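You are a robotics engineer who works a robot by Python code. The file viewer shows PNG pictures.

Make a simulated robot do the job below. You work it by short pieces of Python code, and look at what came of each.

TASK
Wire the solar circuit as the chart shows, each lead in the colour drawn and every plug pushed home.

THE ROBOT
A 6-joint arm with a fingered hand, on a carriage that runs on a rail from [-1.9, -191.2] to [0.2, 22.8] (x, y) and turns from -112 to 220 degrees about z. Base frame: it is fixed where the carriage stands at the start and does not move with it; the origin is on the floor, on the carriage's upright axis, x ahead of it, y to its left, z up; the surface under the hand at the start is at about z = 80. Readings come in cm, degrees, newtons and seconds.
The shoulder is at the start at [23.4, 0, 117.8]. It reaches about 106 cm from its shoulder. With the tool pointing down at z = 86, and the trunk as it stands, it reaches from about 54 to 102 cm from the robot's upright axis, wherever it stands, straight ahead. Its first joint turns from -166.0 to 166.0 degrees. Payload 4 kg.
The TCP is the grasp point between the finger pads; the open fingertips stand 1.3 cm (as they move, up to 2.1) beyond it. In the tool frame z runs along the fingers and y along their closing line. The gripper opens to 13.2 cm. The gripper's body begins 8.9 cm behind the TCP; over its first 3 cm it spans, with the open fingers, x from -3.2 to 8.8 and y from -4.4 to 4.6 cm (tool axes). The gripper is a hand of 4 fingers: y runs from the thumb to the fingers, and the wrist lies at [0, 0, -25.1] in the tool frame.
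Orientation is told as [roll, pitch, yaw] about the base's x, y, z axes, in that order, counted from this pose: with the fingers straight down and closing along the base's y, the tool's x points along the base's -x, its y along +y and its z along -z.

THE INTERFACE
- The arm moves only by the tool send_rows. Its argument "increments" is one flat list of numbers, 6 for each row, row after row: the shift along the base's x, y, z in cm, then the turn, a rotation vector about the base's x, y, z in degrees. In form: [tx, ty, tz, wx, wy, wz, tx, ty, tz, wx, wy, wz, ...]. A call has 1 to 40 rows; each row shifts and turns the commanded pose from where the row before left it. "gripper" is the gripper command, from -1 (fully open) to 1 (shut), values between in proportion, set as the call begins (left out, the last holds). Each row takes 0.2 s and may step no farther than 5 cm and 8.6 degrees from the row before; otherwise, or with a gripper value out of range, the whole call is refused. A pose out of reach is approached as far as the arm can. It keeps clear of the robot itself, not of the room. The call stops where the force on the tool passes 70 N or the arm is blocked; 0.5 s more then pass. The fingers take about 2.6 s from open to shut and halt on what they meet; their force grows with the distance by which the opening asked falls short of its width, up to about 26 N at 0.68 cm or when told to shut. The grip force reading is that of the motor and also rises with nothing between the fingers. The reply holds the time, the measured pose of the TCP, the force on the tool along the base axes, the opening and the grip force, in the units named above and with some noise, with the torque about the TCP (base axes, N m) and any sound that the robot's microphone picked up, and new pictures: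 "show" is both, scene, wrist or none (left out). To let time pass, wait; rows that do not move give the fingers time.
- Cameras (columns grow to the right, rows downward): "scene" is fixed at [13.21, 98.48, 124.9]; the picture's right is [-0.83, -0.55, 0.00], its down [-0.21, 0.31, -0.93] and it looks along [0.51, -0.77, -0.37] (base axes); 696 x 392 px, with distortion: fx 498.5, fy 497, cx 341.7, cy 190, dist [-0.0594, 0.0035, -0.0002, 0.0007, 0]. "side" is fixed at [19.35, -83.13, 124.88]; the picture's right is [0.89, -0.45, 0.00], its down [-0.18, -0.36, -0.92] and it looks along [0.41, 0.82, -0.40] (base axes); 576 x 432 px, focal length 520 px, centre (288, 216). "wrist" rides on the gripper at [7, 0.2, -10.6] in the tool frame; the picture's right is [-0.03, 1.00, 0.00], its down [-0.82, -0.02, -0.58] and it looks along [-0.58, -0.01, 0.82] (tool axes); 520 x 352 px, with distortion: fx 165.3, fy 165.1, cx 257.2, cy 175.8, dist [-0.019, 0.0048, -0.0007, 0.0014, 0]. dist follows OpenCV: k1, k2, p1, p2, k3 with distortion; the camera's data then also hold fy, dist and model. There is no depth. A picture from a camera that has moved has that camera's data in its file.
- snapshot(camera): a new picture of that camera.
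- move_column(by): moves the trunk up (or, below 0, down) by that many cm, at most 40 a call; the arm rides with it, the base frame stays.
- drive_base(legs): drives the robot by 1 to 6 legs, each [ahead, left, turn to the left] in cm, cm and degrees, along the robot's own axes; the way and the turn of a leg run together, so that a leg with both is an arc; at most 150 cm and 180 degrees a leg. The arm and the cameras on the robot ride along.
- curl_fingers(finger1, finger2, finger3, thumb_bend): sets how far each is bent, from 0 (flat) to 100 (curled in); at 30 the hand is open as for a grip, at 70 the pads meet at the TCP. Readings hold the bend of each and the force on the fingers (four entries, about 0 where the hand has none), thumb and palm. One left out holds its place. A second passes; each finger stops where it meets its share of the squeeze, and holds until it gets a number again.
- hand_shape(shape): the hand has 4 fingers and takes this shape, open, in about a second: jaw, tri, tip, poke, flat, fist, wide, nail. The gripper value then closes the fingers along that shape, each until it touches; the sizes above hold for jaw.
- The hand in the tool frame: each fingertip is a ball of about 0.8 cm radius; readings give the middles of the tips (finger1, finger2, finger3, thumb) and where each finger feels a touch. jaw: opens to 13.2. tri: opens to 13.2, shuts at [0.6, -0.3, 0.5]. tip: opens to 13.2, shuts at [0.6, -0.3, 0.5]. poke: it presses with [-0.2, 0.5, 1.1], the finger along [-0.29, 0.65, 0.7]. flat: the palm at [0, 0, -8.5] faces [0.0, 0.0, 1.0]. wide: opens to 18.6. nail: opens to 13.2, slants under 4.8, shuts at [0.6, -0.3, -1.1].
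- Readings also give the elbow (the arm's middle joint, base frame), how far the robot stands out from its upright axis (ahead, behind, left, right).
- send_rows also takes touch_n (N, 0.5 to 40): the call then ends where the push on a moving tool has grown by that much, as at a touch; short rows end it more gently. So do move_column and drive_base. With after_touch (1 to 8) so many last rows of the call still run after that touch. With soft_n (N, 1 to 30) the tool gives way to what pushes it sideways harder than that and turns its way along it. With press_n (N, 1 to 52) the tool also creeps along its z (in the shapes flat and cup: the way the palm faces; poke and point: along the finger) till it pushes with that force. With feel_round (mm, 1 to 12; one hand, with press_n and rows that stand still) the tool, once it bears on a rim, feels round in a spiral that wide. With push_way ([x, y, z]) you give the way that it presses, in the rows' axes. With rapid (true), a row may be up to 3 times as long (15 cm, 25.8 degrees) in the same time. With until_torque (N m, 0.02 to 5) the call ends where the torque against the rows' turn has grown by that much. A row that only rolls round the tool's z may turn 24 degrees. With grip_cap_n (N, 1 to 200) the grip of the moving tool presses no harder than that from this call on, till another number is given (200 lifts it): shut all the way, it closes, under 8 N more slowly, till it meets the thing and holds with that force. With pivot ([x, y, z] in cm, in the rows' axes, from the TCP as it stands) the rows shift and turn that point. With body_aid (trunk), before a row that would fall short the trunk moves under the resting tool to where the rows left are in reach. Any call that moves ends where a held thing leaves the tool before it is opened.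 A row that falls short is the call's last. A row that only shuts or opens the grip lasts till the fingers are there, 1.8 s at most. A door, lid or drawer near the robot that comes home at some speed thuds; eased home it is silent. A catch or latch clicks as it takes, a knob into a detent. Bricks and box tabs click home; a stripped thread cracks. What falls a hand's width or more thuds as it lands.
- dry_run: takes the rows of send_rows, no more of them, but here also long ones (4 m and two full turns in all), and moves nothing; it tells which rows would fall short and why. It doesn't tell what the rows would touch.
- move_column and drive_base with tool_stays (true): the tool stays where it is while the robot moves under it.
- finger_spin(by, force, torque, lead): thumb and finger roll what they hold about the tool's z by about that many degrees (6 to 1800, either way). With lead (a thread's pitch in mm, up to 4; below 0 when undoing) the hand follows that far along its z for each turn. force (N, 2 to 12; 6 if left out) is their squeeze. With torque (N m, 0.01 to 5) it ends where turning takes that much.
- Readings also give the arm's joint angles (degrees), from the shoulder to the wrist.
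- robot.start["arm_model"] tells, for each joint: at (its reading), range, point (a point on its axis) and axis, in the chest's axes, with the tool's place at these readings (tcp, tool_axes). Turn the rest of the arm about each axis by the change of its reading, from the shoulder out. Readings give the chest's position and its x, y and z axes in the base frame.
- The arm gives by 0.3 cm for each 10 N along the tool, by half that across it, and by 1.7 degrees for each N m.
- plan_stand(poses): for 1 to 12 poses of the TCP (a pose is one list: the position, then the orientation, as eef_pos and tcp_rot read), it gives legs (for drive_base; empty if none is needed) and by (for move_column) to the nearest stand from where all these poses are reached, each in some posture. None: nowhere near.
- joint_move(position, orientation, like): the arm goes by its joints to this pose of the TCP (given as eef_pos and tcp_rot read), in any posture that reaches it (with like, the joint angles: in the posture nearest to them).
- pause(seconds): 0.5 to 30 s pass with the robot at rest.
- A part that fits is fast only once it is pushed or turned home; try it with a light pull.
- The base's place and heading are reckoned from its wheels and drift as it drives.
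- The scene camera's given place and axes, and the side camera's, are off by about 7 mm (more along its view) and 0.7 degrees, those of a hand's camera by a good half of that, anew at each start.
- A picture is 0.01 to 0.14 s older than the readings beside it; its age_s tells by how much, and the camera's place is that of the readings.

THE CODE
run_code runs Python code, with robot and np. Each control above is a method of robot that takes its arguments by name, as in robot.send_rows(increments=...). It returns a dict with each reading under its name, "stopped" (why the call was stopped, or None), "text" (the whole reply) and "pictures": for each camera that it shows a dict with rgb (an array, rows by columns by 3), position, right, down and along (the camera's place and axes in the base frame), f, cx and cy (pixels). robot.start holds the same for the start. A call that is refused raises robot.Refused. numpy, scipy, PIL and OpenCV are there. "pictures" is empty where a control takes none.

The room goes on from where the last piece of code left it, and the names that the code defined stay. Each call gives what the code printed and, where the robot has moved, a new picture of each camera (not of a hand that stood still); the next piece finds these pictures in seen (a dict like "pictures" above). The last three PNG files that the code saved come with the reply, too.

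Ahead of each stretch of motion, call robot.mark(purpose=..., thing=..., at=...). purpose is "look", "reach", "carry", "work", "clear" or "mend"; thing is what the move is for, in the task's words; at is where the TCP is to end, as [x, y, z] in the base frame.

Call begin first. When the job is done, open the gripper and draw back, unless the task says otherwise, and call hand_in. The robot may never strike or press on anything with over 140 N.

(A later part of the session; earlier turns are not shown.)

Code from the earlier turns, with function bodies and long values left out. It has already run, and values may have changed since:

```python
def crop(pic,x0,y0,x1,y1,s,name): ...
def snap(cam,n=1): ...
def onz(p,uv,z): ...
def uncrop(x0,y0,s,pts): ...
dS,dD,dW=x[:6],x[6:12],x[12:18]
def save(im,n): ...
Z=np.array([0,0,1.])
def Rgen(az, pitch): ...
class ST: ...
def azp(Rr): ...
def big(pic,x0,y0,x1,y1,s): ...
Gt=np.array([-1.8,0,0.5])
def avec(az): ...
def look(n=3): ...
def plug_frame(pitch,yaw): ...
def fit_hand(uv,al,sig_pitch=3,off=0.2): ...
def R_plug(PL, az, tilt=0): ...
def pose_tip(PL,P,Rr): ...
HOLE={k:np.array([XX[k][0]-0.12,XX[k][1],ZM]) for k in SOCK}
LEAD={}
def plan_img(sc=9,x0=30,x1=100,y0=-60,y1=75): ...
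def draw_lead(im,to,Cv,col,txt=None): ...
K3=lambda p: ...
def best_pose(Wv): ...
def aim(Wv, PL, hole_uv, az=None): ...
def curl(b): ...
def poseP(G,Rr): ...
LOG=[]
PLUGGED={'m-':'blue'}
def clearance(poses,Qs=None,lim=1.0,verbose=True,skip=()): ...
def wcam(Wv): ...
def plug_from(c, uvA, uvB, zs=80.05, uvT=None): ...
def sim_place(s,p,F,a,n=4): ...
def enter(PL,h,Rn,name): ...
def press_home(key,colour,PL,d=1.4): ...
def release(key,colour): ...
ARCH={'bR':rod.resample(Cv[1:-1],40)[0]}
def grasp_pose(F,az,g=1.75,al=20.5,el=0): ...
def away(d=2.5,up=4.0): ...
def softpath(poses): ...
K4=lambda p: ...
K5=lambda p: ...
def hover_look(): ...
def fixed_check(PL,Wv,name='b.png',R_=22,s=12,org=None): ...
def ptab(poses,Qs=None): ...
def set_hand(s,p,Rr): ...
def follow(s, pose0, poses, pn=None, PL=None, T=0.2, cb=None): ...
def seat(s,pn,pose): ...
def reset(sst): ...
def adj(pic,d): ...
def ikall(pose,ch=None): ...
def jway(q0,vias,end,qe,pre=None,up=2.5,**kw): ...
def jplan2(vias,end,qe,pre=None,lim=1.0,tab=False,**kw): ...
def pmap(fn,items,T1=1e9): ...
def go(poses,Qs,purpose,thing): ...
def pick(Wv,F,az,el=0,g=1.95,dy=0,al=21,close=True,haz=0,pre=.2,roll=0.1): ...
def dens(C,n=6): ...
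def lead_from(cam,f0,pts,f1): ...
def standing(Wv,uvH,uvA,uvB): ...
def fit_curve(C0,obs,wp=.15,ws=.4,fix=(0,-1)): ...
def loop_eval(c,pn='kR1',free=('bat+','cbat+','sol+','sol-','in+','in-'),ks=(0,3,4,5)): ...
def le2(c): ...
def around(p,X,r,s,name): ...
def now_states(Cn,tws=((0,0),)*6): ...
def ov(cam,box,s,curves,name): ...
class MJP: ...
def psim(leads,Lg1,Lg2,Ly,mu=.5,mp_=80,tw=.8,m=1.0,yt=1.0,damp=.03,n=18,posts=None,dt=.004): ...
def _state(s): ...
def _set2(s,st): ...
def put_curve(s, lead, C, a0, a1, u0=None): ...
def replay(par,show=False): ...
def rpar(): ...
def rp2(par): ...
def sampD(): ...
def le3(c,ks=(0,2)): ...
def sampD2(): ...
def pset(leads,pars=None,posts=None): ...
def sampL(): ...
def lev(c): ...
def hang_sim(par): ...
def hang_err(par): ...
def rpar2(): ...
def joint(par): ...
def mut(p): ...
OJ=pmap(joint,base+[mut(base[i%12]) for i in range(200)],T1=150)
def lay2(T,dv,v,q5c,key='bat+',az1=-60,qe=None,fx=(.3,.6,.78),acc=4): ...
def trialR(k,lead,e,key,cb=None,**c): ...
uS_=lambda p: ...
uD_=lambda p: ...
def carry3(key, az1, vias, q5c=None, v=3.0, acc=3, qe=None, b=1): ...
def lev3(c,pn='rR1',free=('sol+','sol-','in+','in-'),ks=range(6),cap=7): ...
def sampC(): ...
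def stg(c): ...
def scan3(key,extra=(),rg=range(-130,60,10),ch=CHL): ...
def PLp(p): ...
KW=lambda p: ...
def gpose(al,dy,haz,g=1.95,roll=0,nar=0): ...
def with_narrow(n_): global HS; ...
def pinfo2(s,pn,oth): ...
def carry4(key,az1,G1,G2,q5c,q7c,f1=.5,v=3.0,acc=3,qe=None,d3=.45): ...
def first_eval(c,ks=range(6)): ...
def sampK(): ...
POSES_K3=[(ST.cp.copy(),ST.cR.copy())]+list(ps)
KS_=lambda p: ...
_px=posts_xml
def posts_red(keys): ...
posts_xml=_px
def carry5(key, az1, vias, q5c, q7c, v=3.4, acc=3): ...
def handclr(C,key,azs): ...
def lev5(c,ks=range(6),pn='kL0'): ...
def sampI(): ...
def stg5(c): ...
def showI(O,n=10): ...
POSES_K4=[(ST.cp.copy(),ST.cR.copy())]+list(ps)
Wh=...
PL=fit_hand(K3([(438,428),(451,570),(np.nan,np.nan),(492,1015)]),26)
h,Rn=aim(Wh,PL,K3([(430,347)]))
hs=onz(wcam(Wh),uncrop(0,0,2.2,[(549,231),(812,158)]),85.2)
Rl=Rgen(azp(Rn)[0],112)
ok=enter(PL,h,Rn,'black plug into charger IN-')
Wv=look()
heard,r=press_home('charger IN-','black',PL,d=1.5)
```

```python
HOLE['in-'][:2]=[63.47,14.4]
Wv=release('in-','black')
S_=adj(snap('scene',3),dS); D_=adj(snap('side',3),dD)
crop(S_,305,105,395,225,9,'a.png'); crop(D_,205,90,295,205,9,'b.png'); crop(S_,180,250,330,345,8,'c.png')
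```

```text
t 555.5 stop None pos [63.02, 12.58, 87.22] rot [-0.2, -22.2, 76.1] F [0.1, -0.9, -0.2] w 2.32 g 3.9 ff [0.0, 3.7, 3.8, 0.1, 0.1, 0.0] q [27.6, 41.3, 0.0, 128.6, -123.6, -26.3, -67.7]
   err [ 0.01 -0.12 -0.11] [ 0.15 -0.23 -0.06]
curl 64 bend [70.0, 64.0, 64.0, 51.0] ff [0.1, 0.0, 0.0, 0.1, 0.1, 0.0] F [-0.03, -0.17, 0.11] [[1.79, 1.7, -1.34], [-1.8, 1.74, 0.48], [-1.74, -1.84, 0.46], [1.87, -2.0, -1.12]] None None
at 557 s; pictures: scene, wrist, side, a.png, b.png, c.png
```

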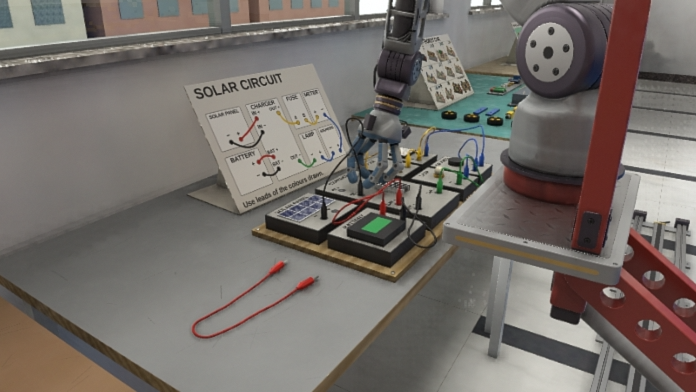

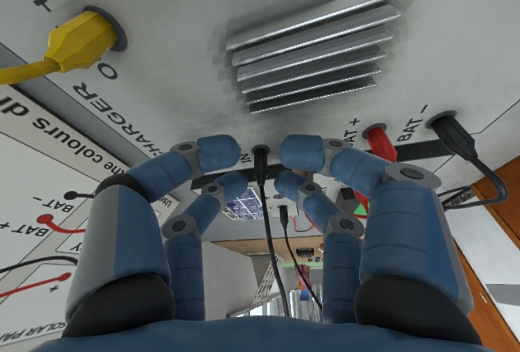

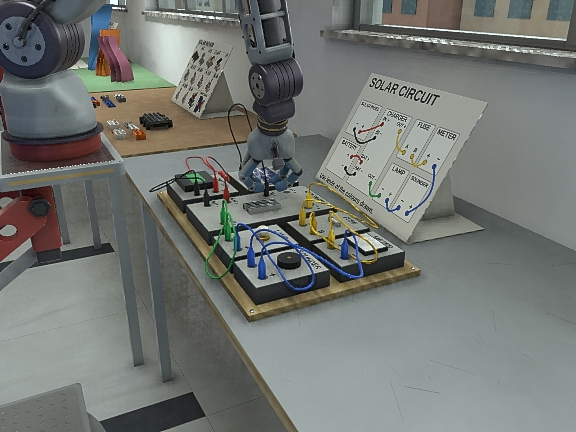

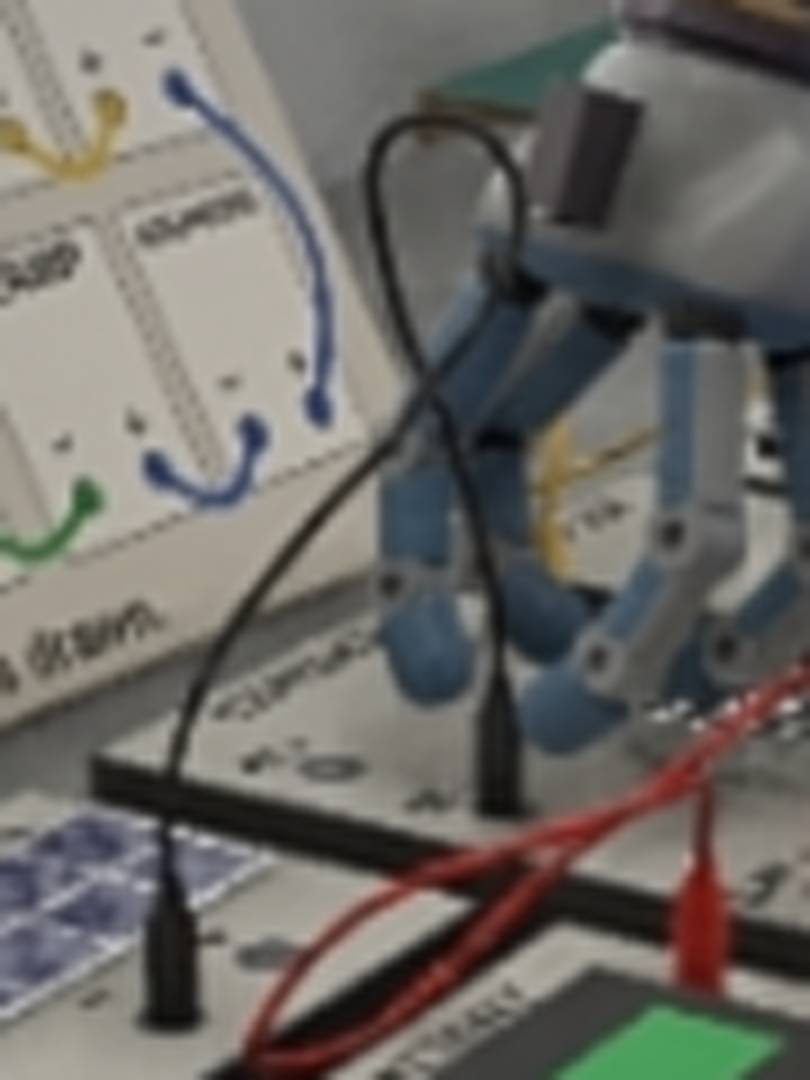

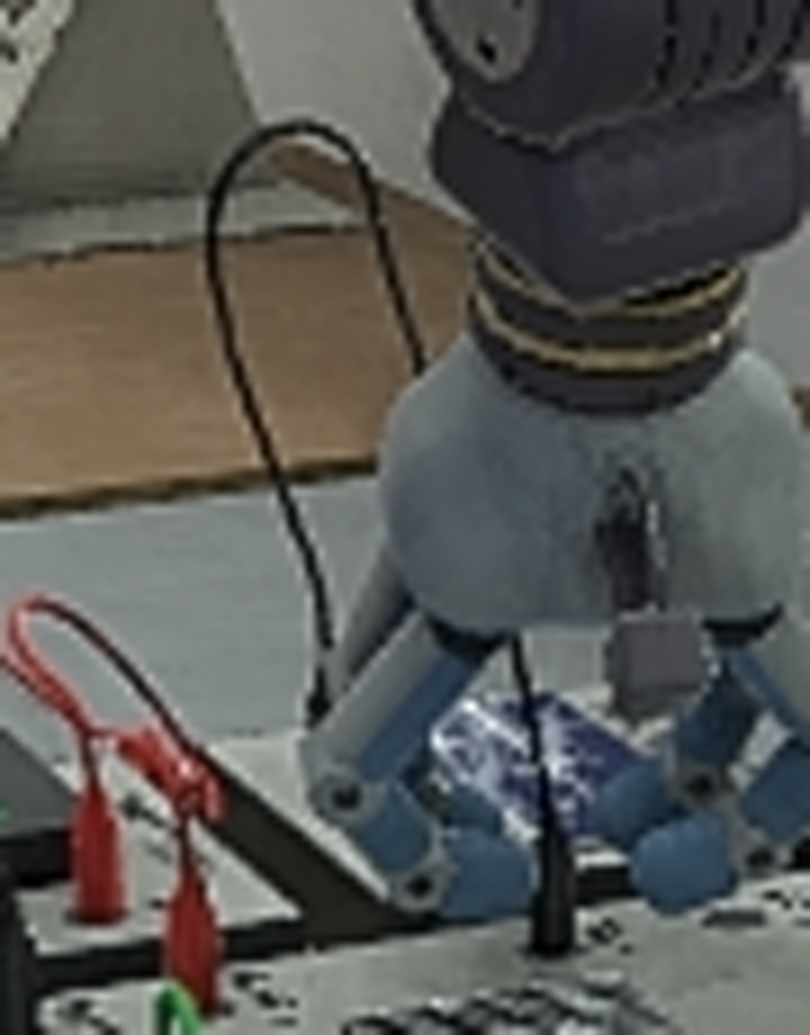

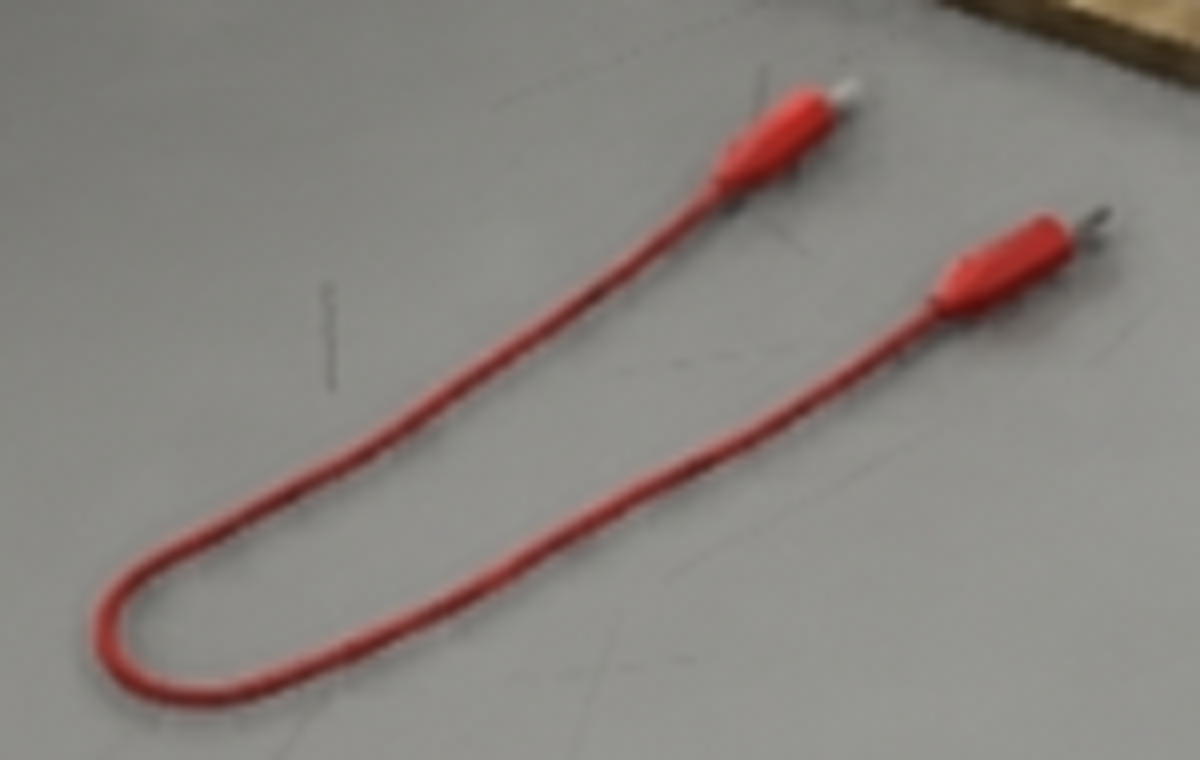

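```python
spts=np.array(uncrop(305,105,9,[(168,860),(172,780),(205,680),(265,580),(340,490),(420,400),(490,315),(520,220),(495,150),(435,120),(382,150),(375,230),(405,330),(450,450),(485,560),(500,660)]))
dpts=np.array(uncrop(205,90,9,[(325,650),(305,550),(260,440),(220,320),(213,220),(245,155),(300,128),(355,160),(385,250),(420,370),(518,645),(535,740),(547,820)]))
C0=np.array([[63.4,28.2,87.6],[63.3,27.7,90.3],[62.5,26,93.3],[61,24,96],[59.7,22.5,99],[59.8,22,101.8],[61.5,22,103.3],[63.3,21.5,102],[63.8,20,98.8],[63.8,17.5,95],[63.6,15.3,91],[63.47,14.4,87.6]])
Ca=fit_curve(C0,[(S_,spts),(D_,dpts)],wp=.15); print(Ca.round(1).tolist(), np.linalg.norm(np.diff(dens(Ca),axis=0),axis=1).sum())
ARCH['a']=dens(Ca,3)
KR_=lambda p:np.array(uncrop(180,250,8,p))
LEAD['rL'],FrL=lead_from(S_,KR_([(822,105)])[0],KR_([(720,185),(620,275),(500,360),(370,448),(240,520),(140,577),(105,630),(140,682),(220,696),(340,655),(480,583),(620,503),(760,428),(860,365),(938,305)]),KR_([(1060,235)])[0])
def arch_sim(par,red=True):
    global posts_xml
    posts_xml=posts_red if red else _px
    s=psim(['kL'],**par,posts=[k for k in PLUGGED if k not in('sol-','in-')]); posts_xml=_px
    s.hold('kL1'); p0=POSES_K3[0]; F1,a1=np.array([-1.18,-.14,2.28]),plug_frame(26,5)[0]; sim_place(s,'kL1',p0[0]+p0[1]@F1,p0[1]@a1,n=2)
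    follow(s,p0,POSES_K3[1:],'kL1'); s.wait(.3); seat(s,'kL1',POSES_K3[-1]); sim_place(s,'kL1',HOLE['sol-'],-Z,n=2)
    p0=POSES_K4[0]; s.hold('kL0'); sim_place(s,'kL0',p0[0]+p0[1]@np.array([-1.1,0,2.3]),p0[1]@plug_frame(27,-4)[0]); s.wait(.3)
    follow(s,p0,POSES_K4[1:],'kL0'); s.wait(.5); dn=[(POSES_K4[-1][0]-[0,0,2.6*(k+1)/4],POSES_K4[-1][1]) for k in range(4)]; follow(s,POSES_K4[-1],dn,'kL0')
    follow(s,dn[-1],[(ST.cp,ST.cR)]*2); sim_place(s,'kL0',HOLE['in-'],-Z,n=1); s.wait(1); return s
def arch_err(par):
    C=arch_sim(par).curve('kL'); return np.linalg.norm(dens(C)[:,None]-dens(Ca)[None],axis=2).min(0).mean(),C
base=[c for c,o in OJ[:12]]
OA=pmap(arch_err,base+[mut(base[i%12]) for i in range(200)],T1=140); OA.sort(key=lambda a:a[1][0]); print(len(OA))
for c,o in OA[:10]: print(c,'%.2f'%o[0],o[1][10].round(1))
```

```text
[[63.4, 28.2, 87.6], [62.8, 28.4, 90.6], [61.5, 27.7, 93.9], [59.8, 25.5, 96.7], [58.5, 23.0, 99.3], [58.2, 21.8, 101.9], [60.3, 22.0, 103.0], [62.0, 22.1, 101.9], [62.5, 21.0, 99.3], [62.5, 18.7, 95.4], [63.1, 15.8, 91.8], [63.5, 14.4, 87.6]] 38.02636373360528
[[63.29, 40.81, 80.6], [55.78, 42.3, 80.6]] [ -87. -101.] 37.54133573975216
112
{'Lg1': 6.29, 'Lg2': 8.87, 'Ly': 14.33, 'mu': 0.85, 'tw': 1.0, 'm': 2.51, 'yt': 1.8, 'mp_': 79.82} 1.26 [ 60.6  20.4 103.2]
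{'Lg1': 6.1, 'Lg2': 8.97, 'Ly': 15.39, 'mu': 1.05, 'tw': 0.96, 'm': 2.87, 'yt': 3.07, 'mp_': 65.18} 1.36 [ 62.   20.8 103.4]
{'Lg1': 6.85, 'Lg2': 8.78, 'Ly': 11.72, 'mu': 1.26, 'tw': 1.12, 'm': 2.52, 'yt': 1.45, 'mp_': 92.82} 1.37 [ 58.7  20.7 102.7]
{'Lg1': 4.37, 'Lg2': 9.67, 'Ly': 15.76, 'mu': 1.13, 'tw': 0.91, 'm': 2.62, 'yt': 2.06, 'mp_': 72.85} 1.55 [ 59.3  20.  102.5]
{'Lg1': 5.36, 'Lg2': 9.29, 'Ly': 15.75, 'mu': 0.68, 'tw': 0.63, 'm': 2.57, 'yt': 0.79, 'mp_': 93.79} 1.63 [ 58.9  20.  102.6]
{'Lg1': 7.08, 'Lg2': 8.19, 'Ly': 15.42, 'mu': 1.13, 'tw': 0.98, 'm': 2.36, 'yt': 1.81, 'mp_': 79.11} 1.70 [ 58.2  20.  102.6]
{'Lg1': 7.02, 'Lg2': 10.42, 'Ly': 11.13, 'mu': 0.95, 'tw': 1.13, 'm': 2.67, 'yt': 2.01, 'mp_': 79.37} 1.86 [ 57.8  20.3 101.9]
{'Lg1': 8.19, 'Lg2': 8.17, 'Ly': 13.17, 'mu': 1.3, 'tw': 1.2, 'm': 3.03, 'yt': 1.42, 'mp_': 94.03} 1.92 [ 64.9  21.6 103.6]
{'Lg1': 7.67, 'Lg2': 8.83, 'Ly': 13.33, 'mu': 0.98, 'tw': 1.04, 'm': 2.82, 'yt': 2.38, 'mp_': 77.67} 1.95 [ 64.5  21.6 103.7]
{'Lg1': 7.9, 'Lg2': 9.28, 'Ly': 14.15, 'mu': 0.82, 'tw': 1.05, 'm': 2.59, 'yt': 1.98, 'mp_': 105.12} 1.97 [ 64.4  21.7 103.7]
at 557 s; pictures: none, as the robot has not moved
```

```python
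PP3=[OA[i][0] for i in (0,1,2,3)]
SA=[]
for k,par in enumerate(PP3):
    s1=arch_sim(par); st1=s1.state(); posts_xml=posts_red
    s=psim(['kL','rL'],**par,posts=[x for x in PLUGGED if x not in('sol-','in-')]); posts_xml=_px
    st=s.state()
    for a_,b_ in zip(st,st1): a_[:len(b_)]=b_
    s.set(st); s.hold('kL0'); s.hold('kL1'); s.wait(.3); SA.append((s,s.state())); print(s.curve('kL')[10].round(1),s.plug('rL0')[0].round(1),s.plug('rL1')[0].round(1))
REAL=(ST.cp.copy(),ST.cR.copy()); QREAL=np.array(ST.q,float); print(QREAL)
AZR=(-87,-101)
def reach_path(e,G1,G2,G3,q5c=-122,q7c=-70):
    hp=grasp_pose(FrL[e],AZR[e],g=1.95,al=24); hp=(hp[0]+[0,0,3],hp[1]); qe=ikall(hp)[0]; az,_=azp(REAL[1])
    ps,Qs=jway(QREAL,[(G1,(q5c,-11,q7c)),(G2,(q5c+4,11,q7c-2)),(G3,((q5c+qe[3])/2+8,45,(q7c+qe[5])/2-4))],hp,qe,pre=(REAL[0]+avec(az)*1.5+[0,0,4],REAL[1]),up=2.5,v=3.4,w=8.2,acc=3); ps[-1]=hp; return ps,Qs
for e in (0,1): print(ikall(grasp_pose(FrL[e],AZR[e],g=1.95,al=24))[0].round(0))
for G1,G2,G3 in (([66,13,94],[69,19,95],[68,35,94]),([65,13,94],[66,19,95],[64,35,94]),([64,12,95],[64,18,96],[60,34,95])):
    ps,Qs=reach_path(1,G1,G2,G3); print(len(ps),Qs[:,2].max().round(0),np.abs(Qs[:,3]).max().round(0)); clearance(ps,Qs,1.5); softpath(ps)
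    for sst in SA:
        s=reset(sst); follow(s,REAL,ps); s.wait(1); print('   ',s.curve('kL')[10].round(0),end='')
    print()
```

```text
[ 60.4  20.4 103.1] [62.7 41.2 80.6] [56.1 42.2 80.5]
[ 61.9  20.7 103.4] [62.6 41.2 80.5] [56.3 42.3 80.5]
[ 58.7  20.7 102.7] [62.7 41.1 80.5] [56.1 42.3 80.5]
[ 59.3  20.  102.5] [62.7 41.1 80.5] [56.2 42.3 80.5]
[  27.6   41.3  128.6 -123.6  -26.3  -67.7]
[ -48.   72.   89.  -41.   80. -103.]
[-50.  72.  90. -26.  83. -99.]
21 138.0 130.0
close: [(('tip', 'plug in-'), (0.66, 0)), (('dist', 'plug in-'), (1.0, 0))]
soft [1, 1, 1, 2, 2, 1, 1, 0, 0, -1, 1, 2, 3, 4, 6, 8, 9, 10, 12, 12, 13]
    [ 61.  21. 103.]    [ 62.  21. 103.]    [ 58.  21. 102.]    [ 59.  20. 103.]
22 142.0 130.0
close: [(('tip', 'plug in-'), (0.66, 0)), (('dist', 'plug in-'), (1.0, 0))]
soft [1, 1, 2, 2, 2, 1, 0, -1, 0, 0, 0, 0, 0, 2, 5, 7, 8, 9, 11, 12, 12, 13]
    [ 61.  20. 103.]    [ 62.  21. 103.]    [ 60.  22. 103.]    [ 59.  20. 103.]
23 146.0 130.0
close: [(('tip', 'plug in-'), (0.68, 0)), (('dist', 'plug in-'), (1.01, 0))]
soft [1, 1, 2, 3, 3, 2, 1, 0, 0, 0, 0, 0, 0, 2, 4, 6, 6, 8, 9, 10, 12, 13, 13]
    [ 61.  20. 103.]    [ 62.  21. 103.]    [ 59.  21. 103.]    [ 59.  20. 103.]
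at 557 s; pictures: none, as the robot has not moved
```

```python
print(ST.cp,REAL[0],LOG[-1]['time'])
def at_grasp(e):
    gp=grasp_pose(FrL[e],AZR[e],g=1.95,al=24); out=[]
    for sst in SA:
        s=reset(sst); set_hand(s,[0,0,200],np.eye(3)); s.wait(.4); s.hold(f'rL{e}'); sim_place(s,f'rL{e}',FrL[e],avec(AZR[e]),n=2); s.wait(.2); out.append((s,s.state()))
    return gp,ikall(gp)[0],out
GR={e:at_grasp(e) for e in (0,1)}
a,u=plug_frame(27,0); PLX=dict(F=np.array([-1.8,0,.4])+1.93*a-.22*u,a=a,u=u); PLX['tip']=PLX['F']+1.6*a
def carry6(gp,q0,key,az1,G1,G2,side,q5c,q7c,f1=.35,PL_=None,v=3.0,up=2.0):
    PL_=PL_ or PLX; end=pose_tip(PL_,HOLE[key]+[0,0,1.0],R_plug(PL_,az1)); qe=ikall(end)[1]; w0=q0[3:]; Ge=end[0]+end[1]@Gt
    G4=Ge+np.array(side); G3=(np.array(G2)+G4)/2+[0,0,.5]
    w1=(w0[0]+(q5c-w0[0])*f1,(w0[1]+12)/2,w0[2]+(q7c-w0[2])*f1); w4=np.array(qe[3:])*.8+.2*np.array([q5c,-11,q7c])
    ps,Qs=jway(q0,[(G1,w1),(G2,(q5c+2,11,q7c)),(G3,(q5c-2,-11,q7c)),(G4,w4)],end,qe,pre=(gp[0]+[0,0,2.2],gp[1]),v=v,w=8.2,acc=3,up=up); ps[-1]=end; return ps,Qs
def ev6(e,c,ks=range(4),keep=False):
    gp,q0,SS=GR[e]; ps,Qs=carry6(gp,q0,'sol+',**c); out=[]; pn=f'rL{e}'
    for k in ks:
        s=reset(SS[k]); follow(s,gp,ps,pn); s.wait(.3); Cb=dens(s.curve('kL')[2:-2]); p,R_=ps[-1]
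        dG=np.linalg.norm(Cb-(p+R_@Gt),axis=1).min(); ap=s.curve('kL')[10].round(0)
        seat(s,pn,ps[-1]); Cr=s.curve('rL'); own=Cr[7:] if e==1 else Cr[:-7]
        o=pinfo2(s,f'rL{1-e}',[own,s.curve('kL')]); out.append((float(round(dG,1)),ap.tolist(),s.curve('kL')[10].round(0).tolist(),o,Cr,s.state() if keep else None))
    return out,ps,Qs
im,to=plan_img(12,35,85,5,70)
for e,G1,G2 in ((0,[67,38,89],[71,31,93]),(1,[63,39,90],[70,31,93])):
    for az1 in (-85,-62):
        c=dict(az1=az1,G1=G1,G2=G2,side=[4.5,0,2.8],q5c=-112 if az1==-85 else -128,q7c=-76)
        out,ps,Qs=ev6(e,c,ks=(0,1,3)); print(e,az1,len(ps),Qs[:,2].max().round(0))
        for o in out: print('    ',o[:4]); draw_lead(im,to,o[4],(255,0,0) if e else (0,0,255))
save(im,'a.png')
```

```text
[63.01 12.7  87.33] [63.01 12.7  87.33] 556.8
0 -85 19 133.0
     (3.7, [55.0, 18.0, 100.0], [61.0, 21.0, 103.0], {'F': [53.4, 42.6, 80.5], 'az': 174, 'el': 0, 'wd': 61.4, 'soft': [0.8, 8.8], 'clr': 1.93})
     (3.8, [55.0, 18.0, 100.0], [62.0, 21.0, 103.0], {'F': [53.1, 42.7, 80.5], 'az': 173, 'el': 0, 'wd': 61.0, 'soft': [0.6, 8.6], 'clr': 1.87})
     (3.8, [55.0, 18.0, 100.0], [60.0, 20.0, 103.0], {'F': [53.0, 42.6, 80.5], 'az': 174, 'el': 0, 'wd': 61.1, 'soft': [0.2, 8.7], 'clr': 1.88})
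0 -62 20 134.0
     (3.8, [56.0, 19.0, 101.0], [61.0, 21.0, 103.0], {'F': [53.4, 43.0, 80.5], 'az': 178, 'el': 0, 'wd': 62.1, 'soft': [1.5, 9.7], 'clr': 2.54})
     (3.8, [56.0, 19.0, 101.0], [62.0, 21.0, 103.0], {'F': [53.2, 42.7, 80.5], 'az': 178, 'el': 0, 'wd': 61.8, 'soft': [1.1, 9.6], 'clr': 2.35})
     (3.8, [56.0, 19.0, 101.0], [60.0, 20.0, 103.0], {'F': [53.3, 42.4, 80.5], 'az': -179, 'el': 0, 'wd': 62.3, 'soft': [0.9, 9.5], 'clr': 2.39})
1 -85 19 134.0
     (3.7, [55.0, 18.0, 100.0], [61.0, 21.0, 103.0], {'F': [63.1, 40.6, 80.5], 'az': 149, 'el': 0, 'wd': 64.9, 'soft': [1.0, 4.6], 'clr': -0.94})
     (3.8, [55.0, 18.0, 100.0], [62.0, 21.0, 103.0], {'F': [63.0, 40.5, 80.5], 'az': 150, 'el': 0, 'wd': 65.0, 'soft': [1.0, 4.5], 'clr': -0.95})
     (3.8, [55.0, 18.0, 100.0], [60.0, 20.0, 103.0], {'F': [63.0, 40.8, 80.5], 'az': 148, 'el': 0, 'wd': 64.4, 'soft': [0.8, 4.7], 'clr': -0.94})
1 -62 21 136.0
     (3.8, [56.0, 19.0, 101.0], [61.0, 21.0, 103.0], {'F': [63.5, 40.3, 80.5], 'az': 148, 'el': 0, 'wd': 65.0, 'soft': [0.6, 4.3], 'clr': -1.0})
     (3.8, [56.0, 19.0, 101.0], [62.0, 21.0, 103.0], {'F': [63.4, 40.3, 80.5], 'az': 149, 'el': 0, 'wd': 65.1, 'soft': [0.6, 4.3], 'clr': -1.0})
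     (3.8, [56.0, 19.0, 101.0], [60.0, 20.0, 103.0], {'F': [63.5, 40.5, 80.5], 'az': 147, 'el': 0, 'wd': 64.8, 'soft': [0.6, 4.5], 'clr': -1.0})
at 557 s; pictures: a.png
```

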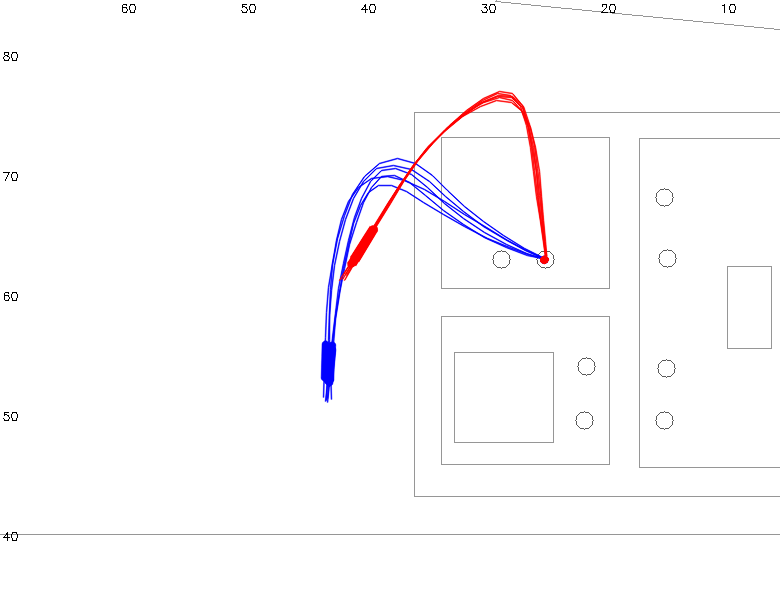

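```python
for az_ in (170,178,195,210):
    gp=grasp_pose(np.array([53.3,42.7,80.6]),az_,g=1.95,al=25); q=ikall(gp)[0]; print(az_,q.round(0)); clearance([gp],[None,q],lim=4,skip=('table',))
ps,Qs=reach_path(0,[66.5,12.5,94],[70.5,18,94.5],[70,34,92]); ptab(ps,Qs); clearance(ps,Qs,2.0); softpath(ps)
for sst in SA:
    s=reset(sst); tr=[]; follow(s,REAL,ps,cb=lambda s:tr.append(s.curve('kL')[10])); s.wait(1); print('   ',s.curve('kL')[10].round(0),np.ptp(np.array(tr),axis=0).round(1),end='')
```

```text
170 [-17.  70.  93.  24.  80. -82.]
close: [(('prox', 'box0'), (1.65, 0)), (('mid', 'box0'), (1.75, 0)), (('dist', 'box0'), (2.7, 0)), (('idle', 'box2'), (2.94, 0)), (('palm', 'box1'), (3.03, 0)), (('palm', 'box0'), (3.2, 0)), (('prox', 'box2'), (3.23, 0)), (('mid', 'box2'), (3.33, 0))]
178 [-20.  71.  90.  20.  83. -83.]
close: [(('prox', 'box0'), (2.31, 0)), (('mid', 'box0'), (2.41, 0)), (('dist', 'box0'), (3.11, 0)), (('idle', 'box2'), (3.46, 0))]
195 [-27.  72.  86.  11.  87. -86.]
close: []
210 [-33.  73.  84.   2.  88. -89.]
close: []
0 [63.49 13.92 88.4 ] [-104.  112.] roll -0 [  28.   40.  129. -126.  -27.  -66.]
1 [63.53 13.43 90.26] [-104.  112.] roll -1 [  28.   37.  129. -130.  -28.  -62.]
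2 [64.57 12.98 92.09] [-102.  107.] roll -5 [  26.   33.  131. -129.  -23.  -63.]
3 [65.73 12.83 92.97] [-100.  102.] roll -10 [  23.   30.  133. -126.  -17.  -66.]
4 [66.79 13.07 93.64] [-97.  96.] roll -13 [  20.   29.  134. -122.  -10.  -69.]
5 [67.97 14.23 93.81] [-93.  90.] roll -16 [  14.   28.  135. -121.   -4.  -71.]
6 [69.27 15.99 93.98] [-87.  83.] roll -18 [   8.   28.  135. -119.    4.  -71.]
7 [70.36 18.09 94.24] [-82.  77.] roll -19 [   2.   28.  136. -117.   10.  -73.]
8 [70.77 20.53 94.07] [-79.  72.] roll -19 [  -4.   29.  136. -111.   16.  -75.]
9 [70.67 23.   93.7 ] [-77.  67.] roll -19 [ -10.   30.  135. -104.   22.  -78.]
10 [70.67 25.5  93.3 ] [-75.  62.] roll -18 [-16.  32. 134. -97.  27. -81.]
11 [70.58 28.12 92.91] [-73.  58.] roll -17 [-22.  34. 132. -90.  33. -84.]
12 [70.58 31.   92.47] [-73.  53.] roll -16 [-28.  37. 128. -81.  39. -88.]
13 [70.09 33.98 91.7 ] [-73.  47.] roll -14 [-34.  42. 123. -72.  46. -91.]
14 [68.93 36.16 90.51] [-74.  41.] roll -10 [-39.  47. 118. -65.  55. -95.]
15 [67.23 38.1  89.29] [-76.  35.] roll -7 [-43.  52. 112. -57.  63. -98.]
16 [65.86 39.89 88.13] [-80.  30.] roll -4 [ -46.   57.  105.  -50.   71. -101.]
17 [64.33 41.66 86.76] [-84.  26.] roll -2 [ -47.   62.   97.  -44.   78. -103.]
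18 [63.42 42.57 84.94] [-87.  24.] roll -0 [ -48.   66.   93.  -41.   81. -104.]
19 [63.19 42.75 83.82] [-87.  24.] roll 0 [ -48.   68.   92.  -41.   81. -104.]
close: [(('tip', 'plug in-'), (0.66, 0)), (('dist', 'plug in-'), (0.99, 0))]
soft [1, 1, 2, 2, 2, 2, 2, 2, 1, 1, 2, 3, 3, 5, 6, 8, 9, 11, 12, 12]
    [ 60.  20. 103.] [2.7 2.6 1.1]    [ 62.  21. 103.] [2.6 4.  0.9]    [ 59.  21. 103.] [1.2 0.8 0.5]    [ 59.  20. 103.] [1.7 2.8 0.7]
at 557 s; pictures: none, as the robot has not moved
```

```python
hp=grasp_pose(FrL[0],AZR[0],g=1.95,al=24); hp=(hp[0]+[0,0,3],hp[1]); qe=ikall(hp)[0]
poses,Qs=jplan2([([67,11.5,94],(-122,-11,-70)),([71.5,17.5,94],(-119,11,-72)),([70.5,34,92],(-73,45,-91))],hp,qe,pre=away(2.2,3.8),up=2.5,v=3.4,w=8.2,acc=3)
print(Qs[3:9].round(0))
r=go(poses,Qs,'reach','red lead plug (solar + to charger IN+)')
Wv=look(); crop(Wv,225,135,305,225,12,'a.png')
```

```text
rows 20 margin [116.  50.  13.  34.  34.  68.] q6 nearest 0: 3.5 end [ -48.   68.   92.  -41.   81. -104.]
close: [(('tip', 'plug in-'), (0.72, 0))]
soft [1, 2, 2, 3, 3, 3, 3, 2, 1, 2, 2, 3, 3, 5, 6, 8, 9, 11, 12, 12]
[[  27.   33.  130. -130.  -23.  -63.]
 [  24.   31.  132. -126.  -17.  -66.]
 [  20.   29.  133. -123.  -10.  -69.]
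 [  15.   29.  134. -121.   -4.  -71.]
 [   9.   29.  134. -120.    3.  -71.]
 [   3.   29.  134. -118.   10.  -72.]]
dry: every row is in reach
fingertips at the last pose, as now bent (base frame): [[61.4, 42.8, 87.7], [61.4, 42.6, 83.7], [65.0, 42.8, 83.7], [65.2, 42.8, 87.6]]
t 561.4 stop None pos [63.12, 42.5, 85.4] rot [0.3, 66.0, 93.4] F [-0.4, 0.7, 0.5] w 2.32 g 0.0 ff [0.0, 0.0, 0.0, 0.1, 0.1, 0.1] q [-48.1, 68.2, 0.0, 91.9, -40.5, 80.7, -104.2]
   err [-0.08  0.02 -0.27] [-0.01  0.12  0.13]
at 561 s; pictures: scene, wrist, side, a.png
```

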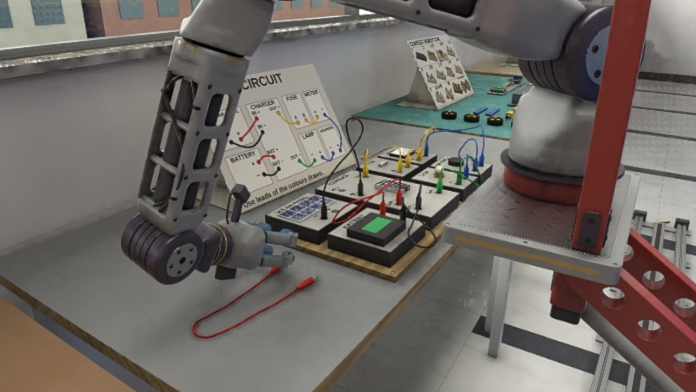

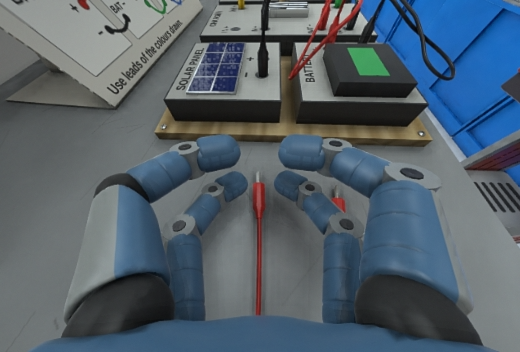

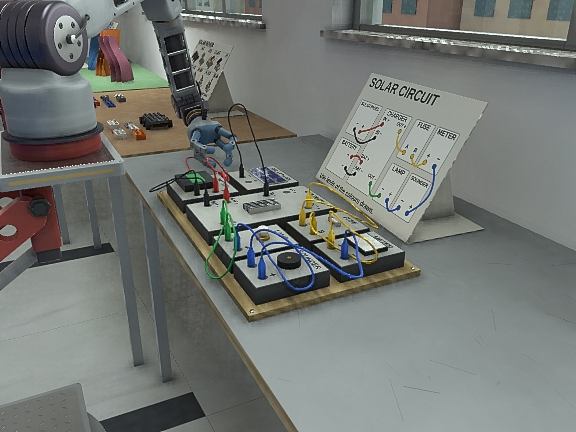

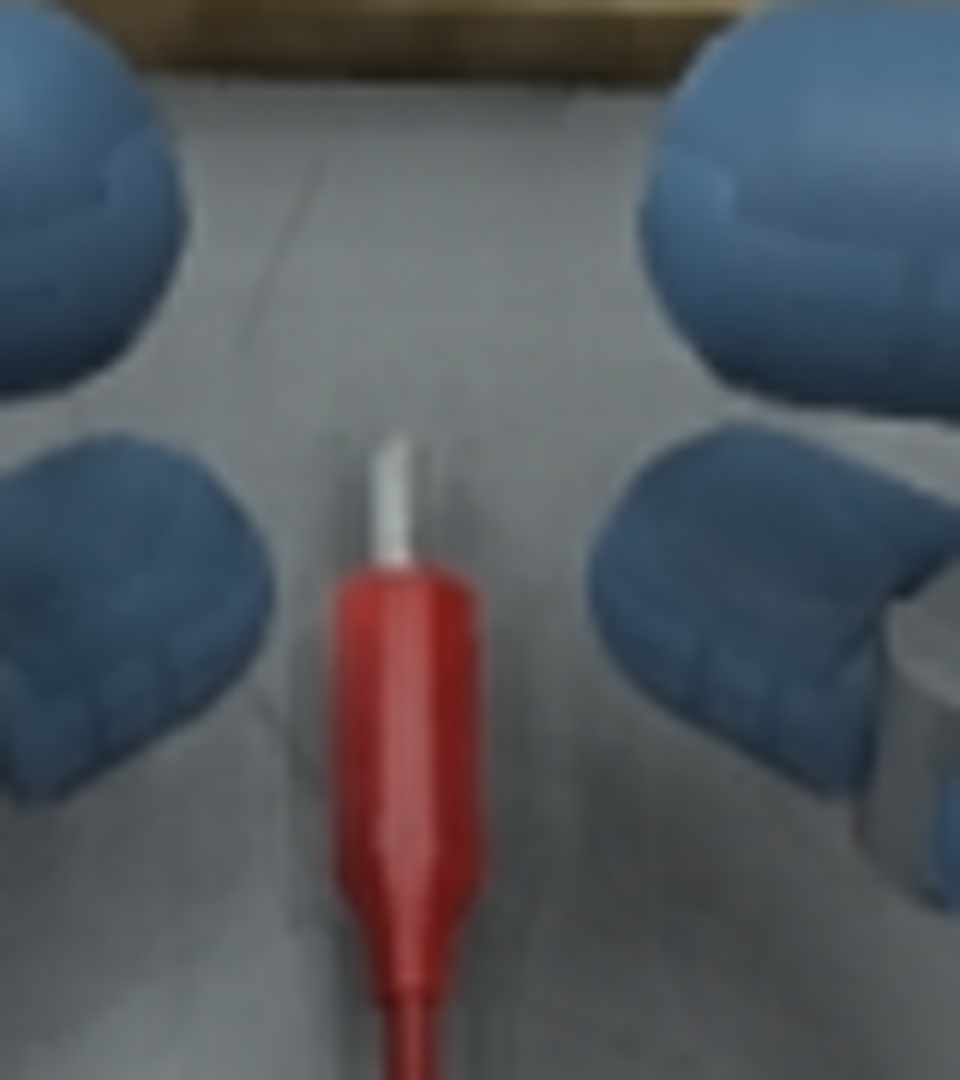

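```python
Fq,azq=plug_from(wcam(Wv),K4([(405,566)]),K4([(410,993)]),zs=80.05,uvT=K4([(401,432)]))
robot.mark(purpose='reach',thing='red lead plug',at=list(grasp_pose(Fq,azq,g=1.95,al=24)[0]))
Wg=pick(Wv,Fq,azq,al=24,dy=0.0,roll=-0.8,close=False,pre=0.15)
tt=LOG[-1].get('touch'); print(tt,LOG[-1]['finger forces'])
if tt and tt[1] is not None and tt[2] is not None:
    Wa=Wg; curl(75); Wg=look(2); save(np.hstack([big(w,225,135,305,225,9) for w in (Wa,Wg)]),'a.png')
```

```text
pin 1.60 F [63.38 41.23 80.6 ] az -86.6 len 3.40
close: [(('dist', 'table'), (0.2, 0)), (('tip', 'table'), (0.28, 0))]
t 564.8 stop None pos [63.5, 42.87, 82.68] rot [0.7, 66.2, 93.9] F [0.6, -1.3, 7.0] w 2.32 g 3.0 ff [0.1, 0.2, 6.5, 0.0, 0.0, 0.0] q [-48.1, 71.9, 0.0, 88.4, -40.7, 80.6, -104.2]
   err [ 0.03 -0.02  0.38] [-0.18 -0.4  -0.05]
G [63.48 43.14 80.83] mean [0.68, -0.44, 6.84] [None, [-2.26, 1.66, 1.46], [-2.34, -1.7, 1.44], None]
NOT CLOSED
[None, [-2.26, 1.66, 1.46], [-2.34, -1.7, 1.44], None] [0.1, 0.2, 6.5, 0.0, 0.0, 0.0]
curl 75 bend [70.0, 72.0, 65.0, 52.0] ff [0.0, 9.3, 14.0, 0.0, 0.0, 0.0] F [0.29, -0.52, 6.2] [[1.79, 1.7, -1.34], [-1.79, 0.59, 0.15], [-1.74, -1.67, 0.46], [1.87, -2.0, -1.12]] [None, [-1.92, -0.06, 0.25], [-2.11, -1.24, 0.83], None] None
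at 566 s; pictures: scene, wrist, side, a.png
```

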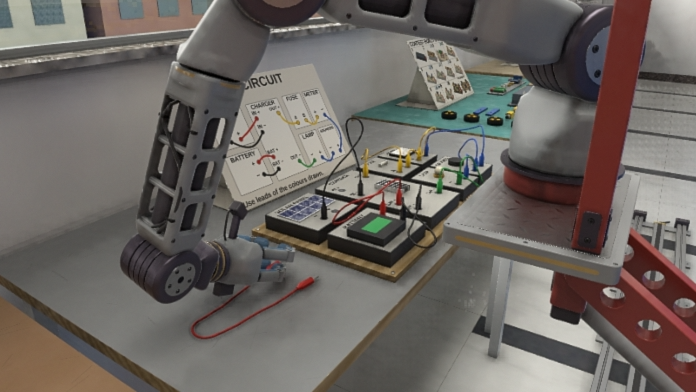

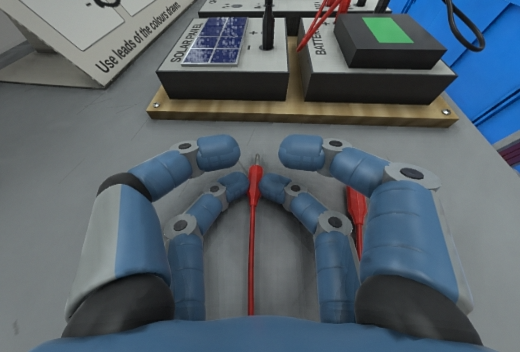

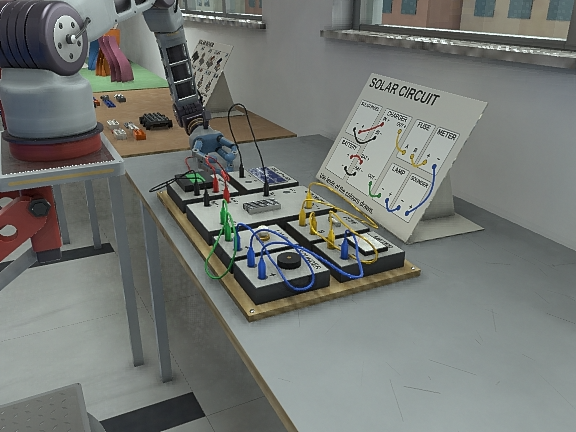

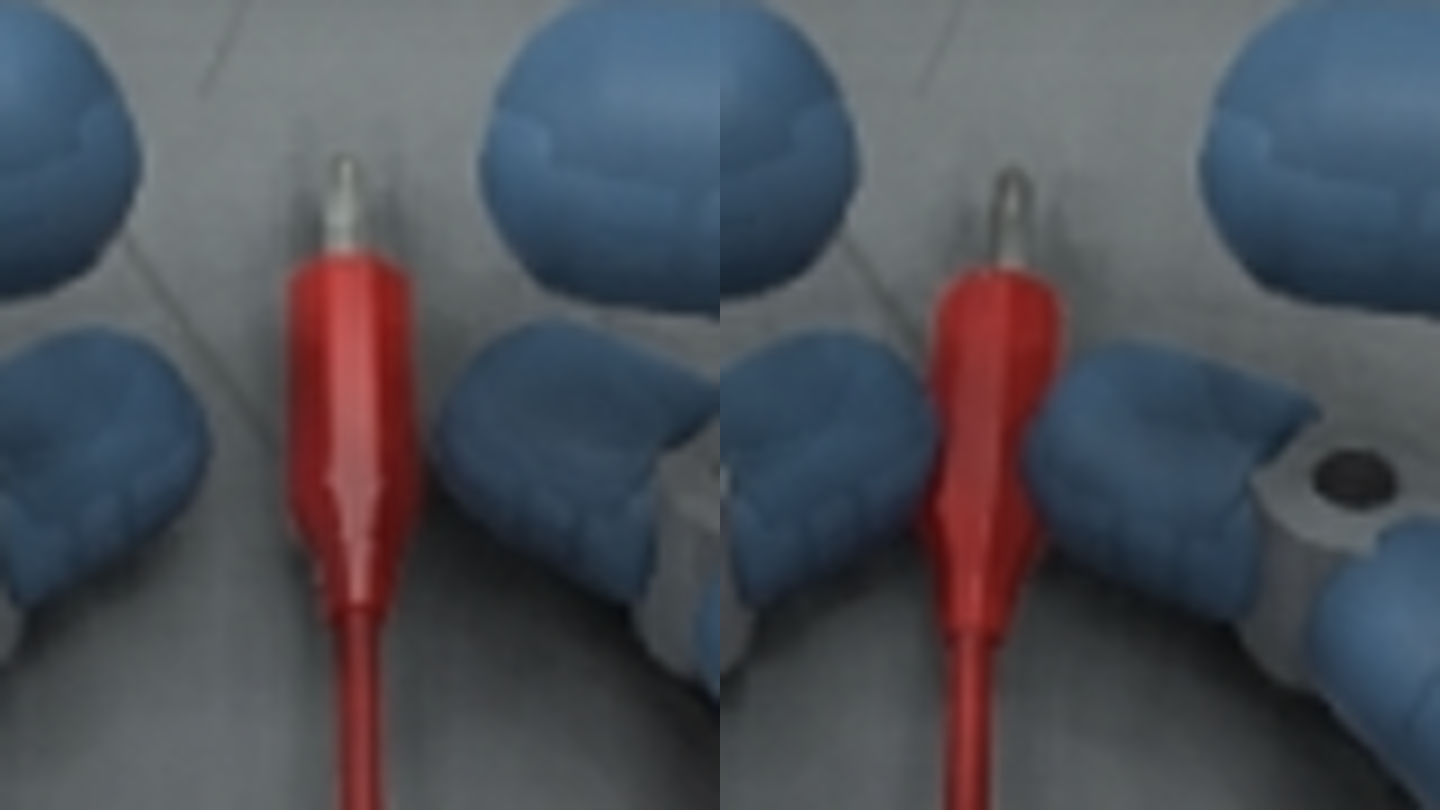

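```python
PLg=fit_hand(K5([(1013,166),(1000,268),(np.nan,np.nan),(973,636)]),24,off=.28)
a,u=plug_frame(27,4); PL=dict(F=PLg['F']+[.06,0,0],a=a,u=u); PL['tip']=PL['F']+1.6*a
q_now=np.array(ST.q,float); pb,Rb=best_pose(Wg); gp=(ST.cp.copy(),ST.cR.copy()); SS=[]
for sst in GR[0][2]:
    s=reset(sst); sim_place(s,'rL0',pb+Rb@PLg['F'],Rb@PLg['a'],n=2); s.wait(.2); SS.append((s,s.state()))
GR[0]=(gp,q_now,SS)
for az1,q5c,q7c in ((-62,-120,-86),(-75,-112,-86)):
    c=dict(az1=az1,G1=[67,38,89],G2=[70.5,30.5,93],side=[4.2,0,2.6],q5c=q5c,q7c=q7c,PL_=PL)
    out,ps,Qs=ev6(0,c); print(az1,len(ps),Qs[-1].round(0))
    for o in out: print('    ',o[:4])
    clearance(ps[1:],Qs[1:],1.5)
c=dict(az1=-62,G1=[67,38,89],G2=[70.5,30.5,93],side=[4.2,0,2.6],q5c=-120,q7c=-86,PL_=PL); ps,Qs=carry6(gp,q_now,'sol+',**c); ptab(ps,Qs); print([round(float((p+R@PL['tip'])[2]),1) for p,R in ps])
```

```text
F [-1.28 -0.44  2.13] pitch 25.2 yaw 4.1 g 1.75 tip [-0.6  -0.33  3.57] res [-0.07 -0.54  0.06  0.92 -0.   -0.54 -0.29  0.4 ]
-62 19 [  14.   43.  122. -141.  -37.  -78.]
     (4.0, [54.0, 18.0, 99.0], [60.0, 20.0, 103.0], {'F': [53.8, 42.7, 80.5], 'az': 179, 'el': 0, 'wd': 62.5, 'soft': [1.6, 9.4], 'clr': 2.4})
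     (4.1, [54.0, 18.0, 99.0], [61.0, 21.0, 103.0], {'F': [53.3, 42.7, 80.5], 'az': 178, 'el': 0, 'wd': 62.0, 'soft': [1.1, 9.5], 'clr': 2.3})
     (4.0, [54.0, 18.0, 99.0], [55.0, 19.0, 100.0], {'F': [54.3, 43.0, 80.5], 'az': 173, 'el': 0, 'wd': 62.2, 'soft': [2.9, 9.0], 'clr': 2.16})
     (4.1, [54.0, 18.0, 99.0], [60.0, 20.0, 103.0], {'F': [53.2, 42.6, 80.5], 'az': 179, 'el': 0, 'wd': 62.0, 'soft': [0.7, 9.6], 'clr': 2.38})
close: []
-75 19 [  16.   42.  127. -129.  -33.  -79.]
     (3.9, [52.0, 18.0, 96.0], [60.0, 20.0, 103.0], {'F': [53.5, 42.7, 80.5], 'az': 176, 'el': 0, 'wd': 61.8, 'soft': [1.0, 9.2], 'clr': 2.18})
     (4.0, [56.0, 18.0, 100.0], [62.0, 21.0, 103.0], {'F': [53.2, 42.7, 80.5], 'az': 174, 'el': 0, 'wd': 61.2, 'soft': [0.5, 8.8], 'clr': 1.99})
     (3.9, [52.0, 18.0, 96.0], [54.0, 19.0, 100.0], {'F': [54.2, 43.1, 80.5], 'az': 170, 'el': 0, 'wd': 61.5, 'soft': [2.4, 8.4], 'clr': 1.94})
     (4.0, [56.0, 18.0, 100.0], [60.0, 20.0, 103.0], {'F': [53.3, 42.8, 80.5], 'az': 175, 'el': 0, 'wd': 61.5, 'soft': [0.3, 9.1], 'clr': 2.12})
close: []
0 [63.67 42.89 81.82] [-86.  24.] roll 0 [ -48.   70.   90.  -41.   80. -104.]
1 [64.16 42.48 83.46] [-84.  26.] roll -0 [ -48.   67.   94.  -44.   77. -104.]
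2 [64.97 41.51 84.79] [-79.  30.] roll -1 [ -48.   62.  101.  -49.   71. -103.]
3 [65.62 40.54 85.96] [-74.  34.] roll -3 [ -46.   57.  108.  -54.   64. -102.]
4 [66.58 39.39 87.27] [-70.  40.] roll -4 [ -44.   52.  114.  -60.   56. -100.]
5 [67.32 38.2  88.56] [-67.  45.] roll -6 [-41.  47. 120. -67.  49. -98.]
6 [68.09 36.77 89.61] [-63.  51.] roll -8 [-37.  42. 125. -76.  41. -96.]
7 [68.79 35.23 90.47] [-59.  57.] roll -10 [-31.  38. 130. -87.  33. -93.]
8 [69.45 33.75 91.27] [-56.  62.] roll -12 [-26.  35. 132. -97.  26. -91.]
9 [70.08 32.37 92.04] [-54.  67.] roll -14 [ -20.   33.  134. -107.   19.  -89.]
10 [70.41 30.87 92.59] [-53.  72.] roll -15 [ -14.   31.  134. -115.   12.  -87.]
11 [70.05 29.49 92.49] [-55.  78.] roll -15 [  -9.   31.  133. -119.    4.  -86.]
12 [69.46 28.33 92.33] [-59.  86.] roll -15 [  -3.   31.  132. -121.   -4.  -86.]
13 [68.96 27.3  92.2 ] [-61.  93.] roll -15 [   1.   32.  130. -124.  -12.  -85.]
14 [68.53 26.29 91.69] [-62. 100.] roll -13 [   6.   34.  127. -129.  -20.  -83.]
15 [67.51 24.97 91.16] [-63. 107.] roll -11 [  10.   37.  124. -134.  -28.  -81.]
16 [64.92 24.18 90.52] [-63. 114.] roll -7 [  13.   40.  123. -140.  -36.  -78.]
17 [63.36 24.1  89.37] [-62. 116.] roll -5 [  14.   42.  122. -141.  -37.  -78.]
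18 [62.96 24.09 88.46] [-62. 117.] roll -4 [  14.   43.  122. -141.  -37.  -78.]
[81.8, 83.3, 84.4, 85.3, 86.4, 87.3, 88.1, 88.7, 89.3, 89.9, 90.2, 89.9, 89.6, 89.3, 88.6, 88.0, 87.3, 86.1, 85.2]
at 566 s; pictures: none, as the robot has not moved
```

```python
POSES_R4=[gp]+list(ps)
r=go(ps,Qs,'carry','red plug to solar panel +')
Wh=hover_look(); crop(ST.S,230,105,420,320,5,'b.png'); crop(Wh,0,0,520,352,2.2,'c.png')
```

```text
dry: every row is in reach
fingertips at the last pose, as now bent (base frame): [[63.3, 19.6, 88.2], [62.5, 23.5, 88.7], [64.4, 24.8, 88.5], [66.6, 21.5, 88.3]]
t 568.3 stop stopped in row 9: the held thing left the tool; the commanded pose is now the measured one pos [68.62, 35.17, 91.3] rot [-10.8, 37.5, 111.5] F [0.0, -1.2, -0.6] w 2.31 g 0.2 ff [0.0, 0.0, 0.0, 0.1, 0.0, 0.0] q [-35.3, 41.4, 0.0, 126.2, -78.0, 39.8, -95.9]
   err [ 4.78 12.68  3.21] [-55.12 -33.97  -6.99]
at 568 s; pictures: scene, wrist, side, a.png, b.png, c.png
```

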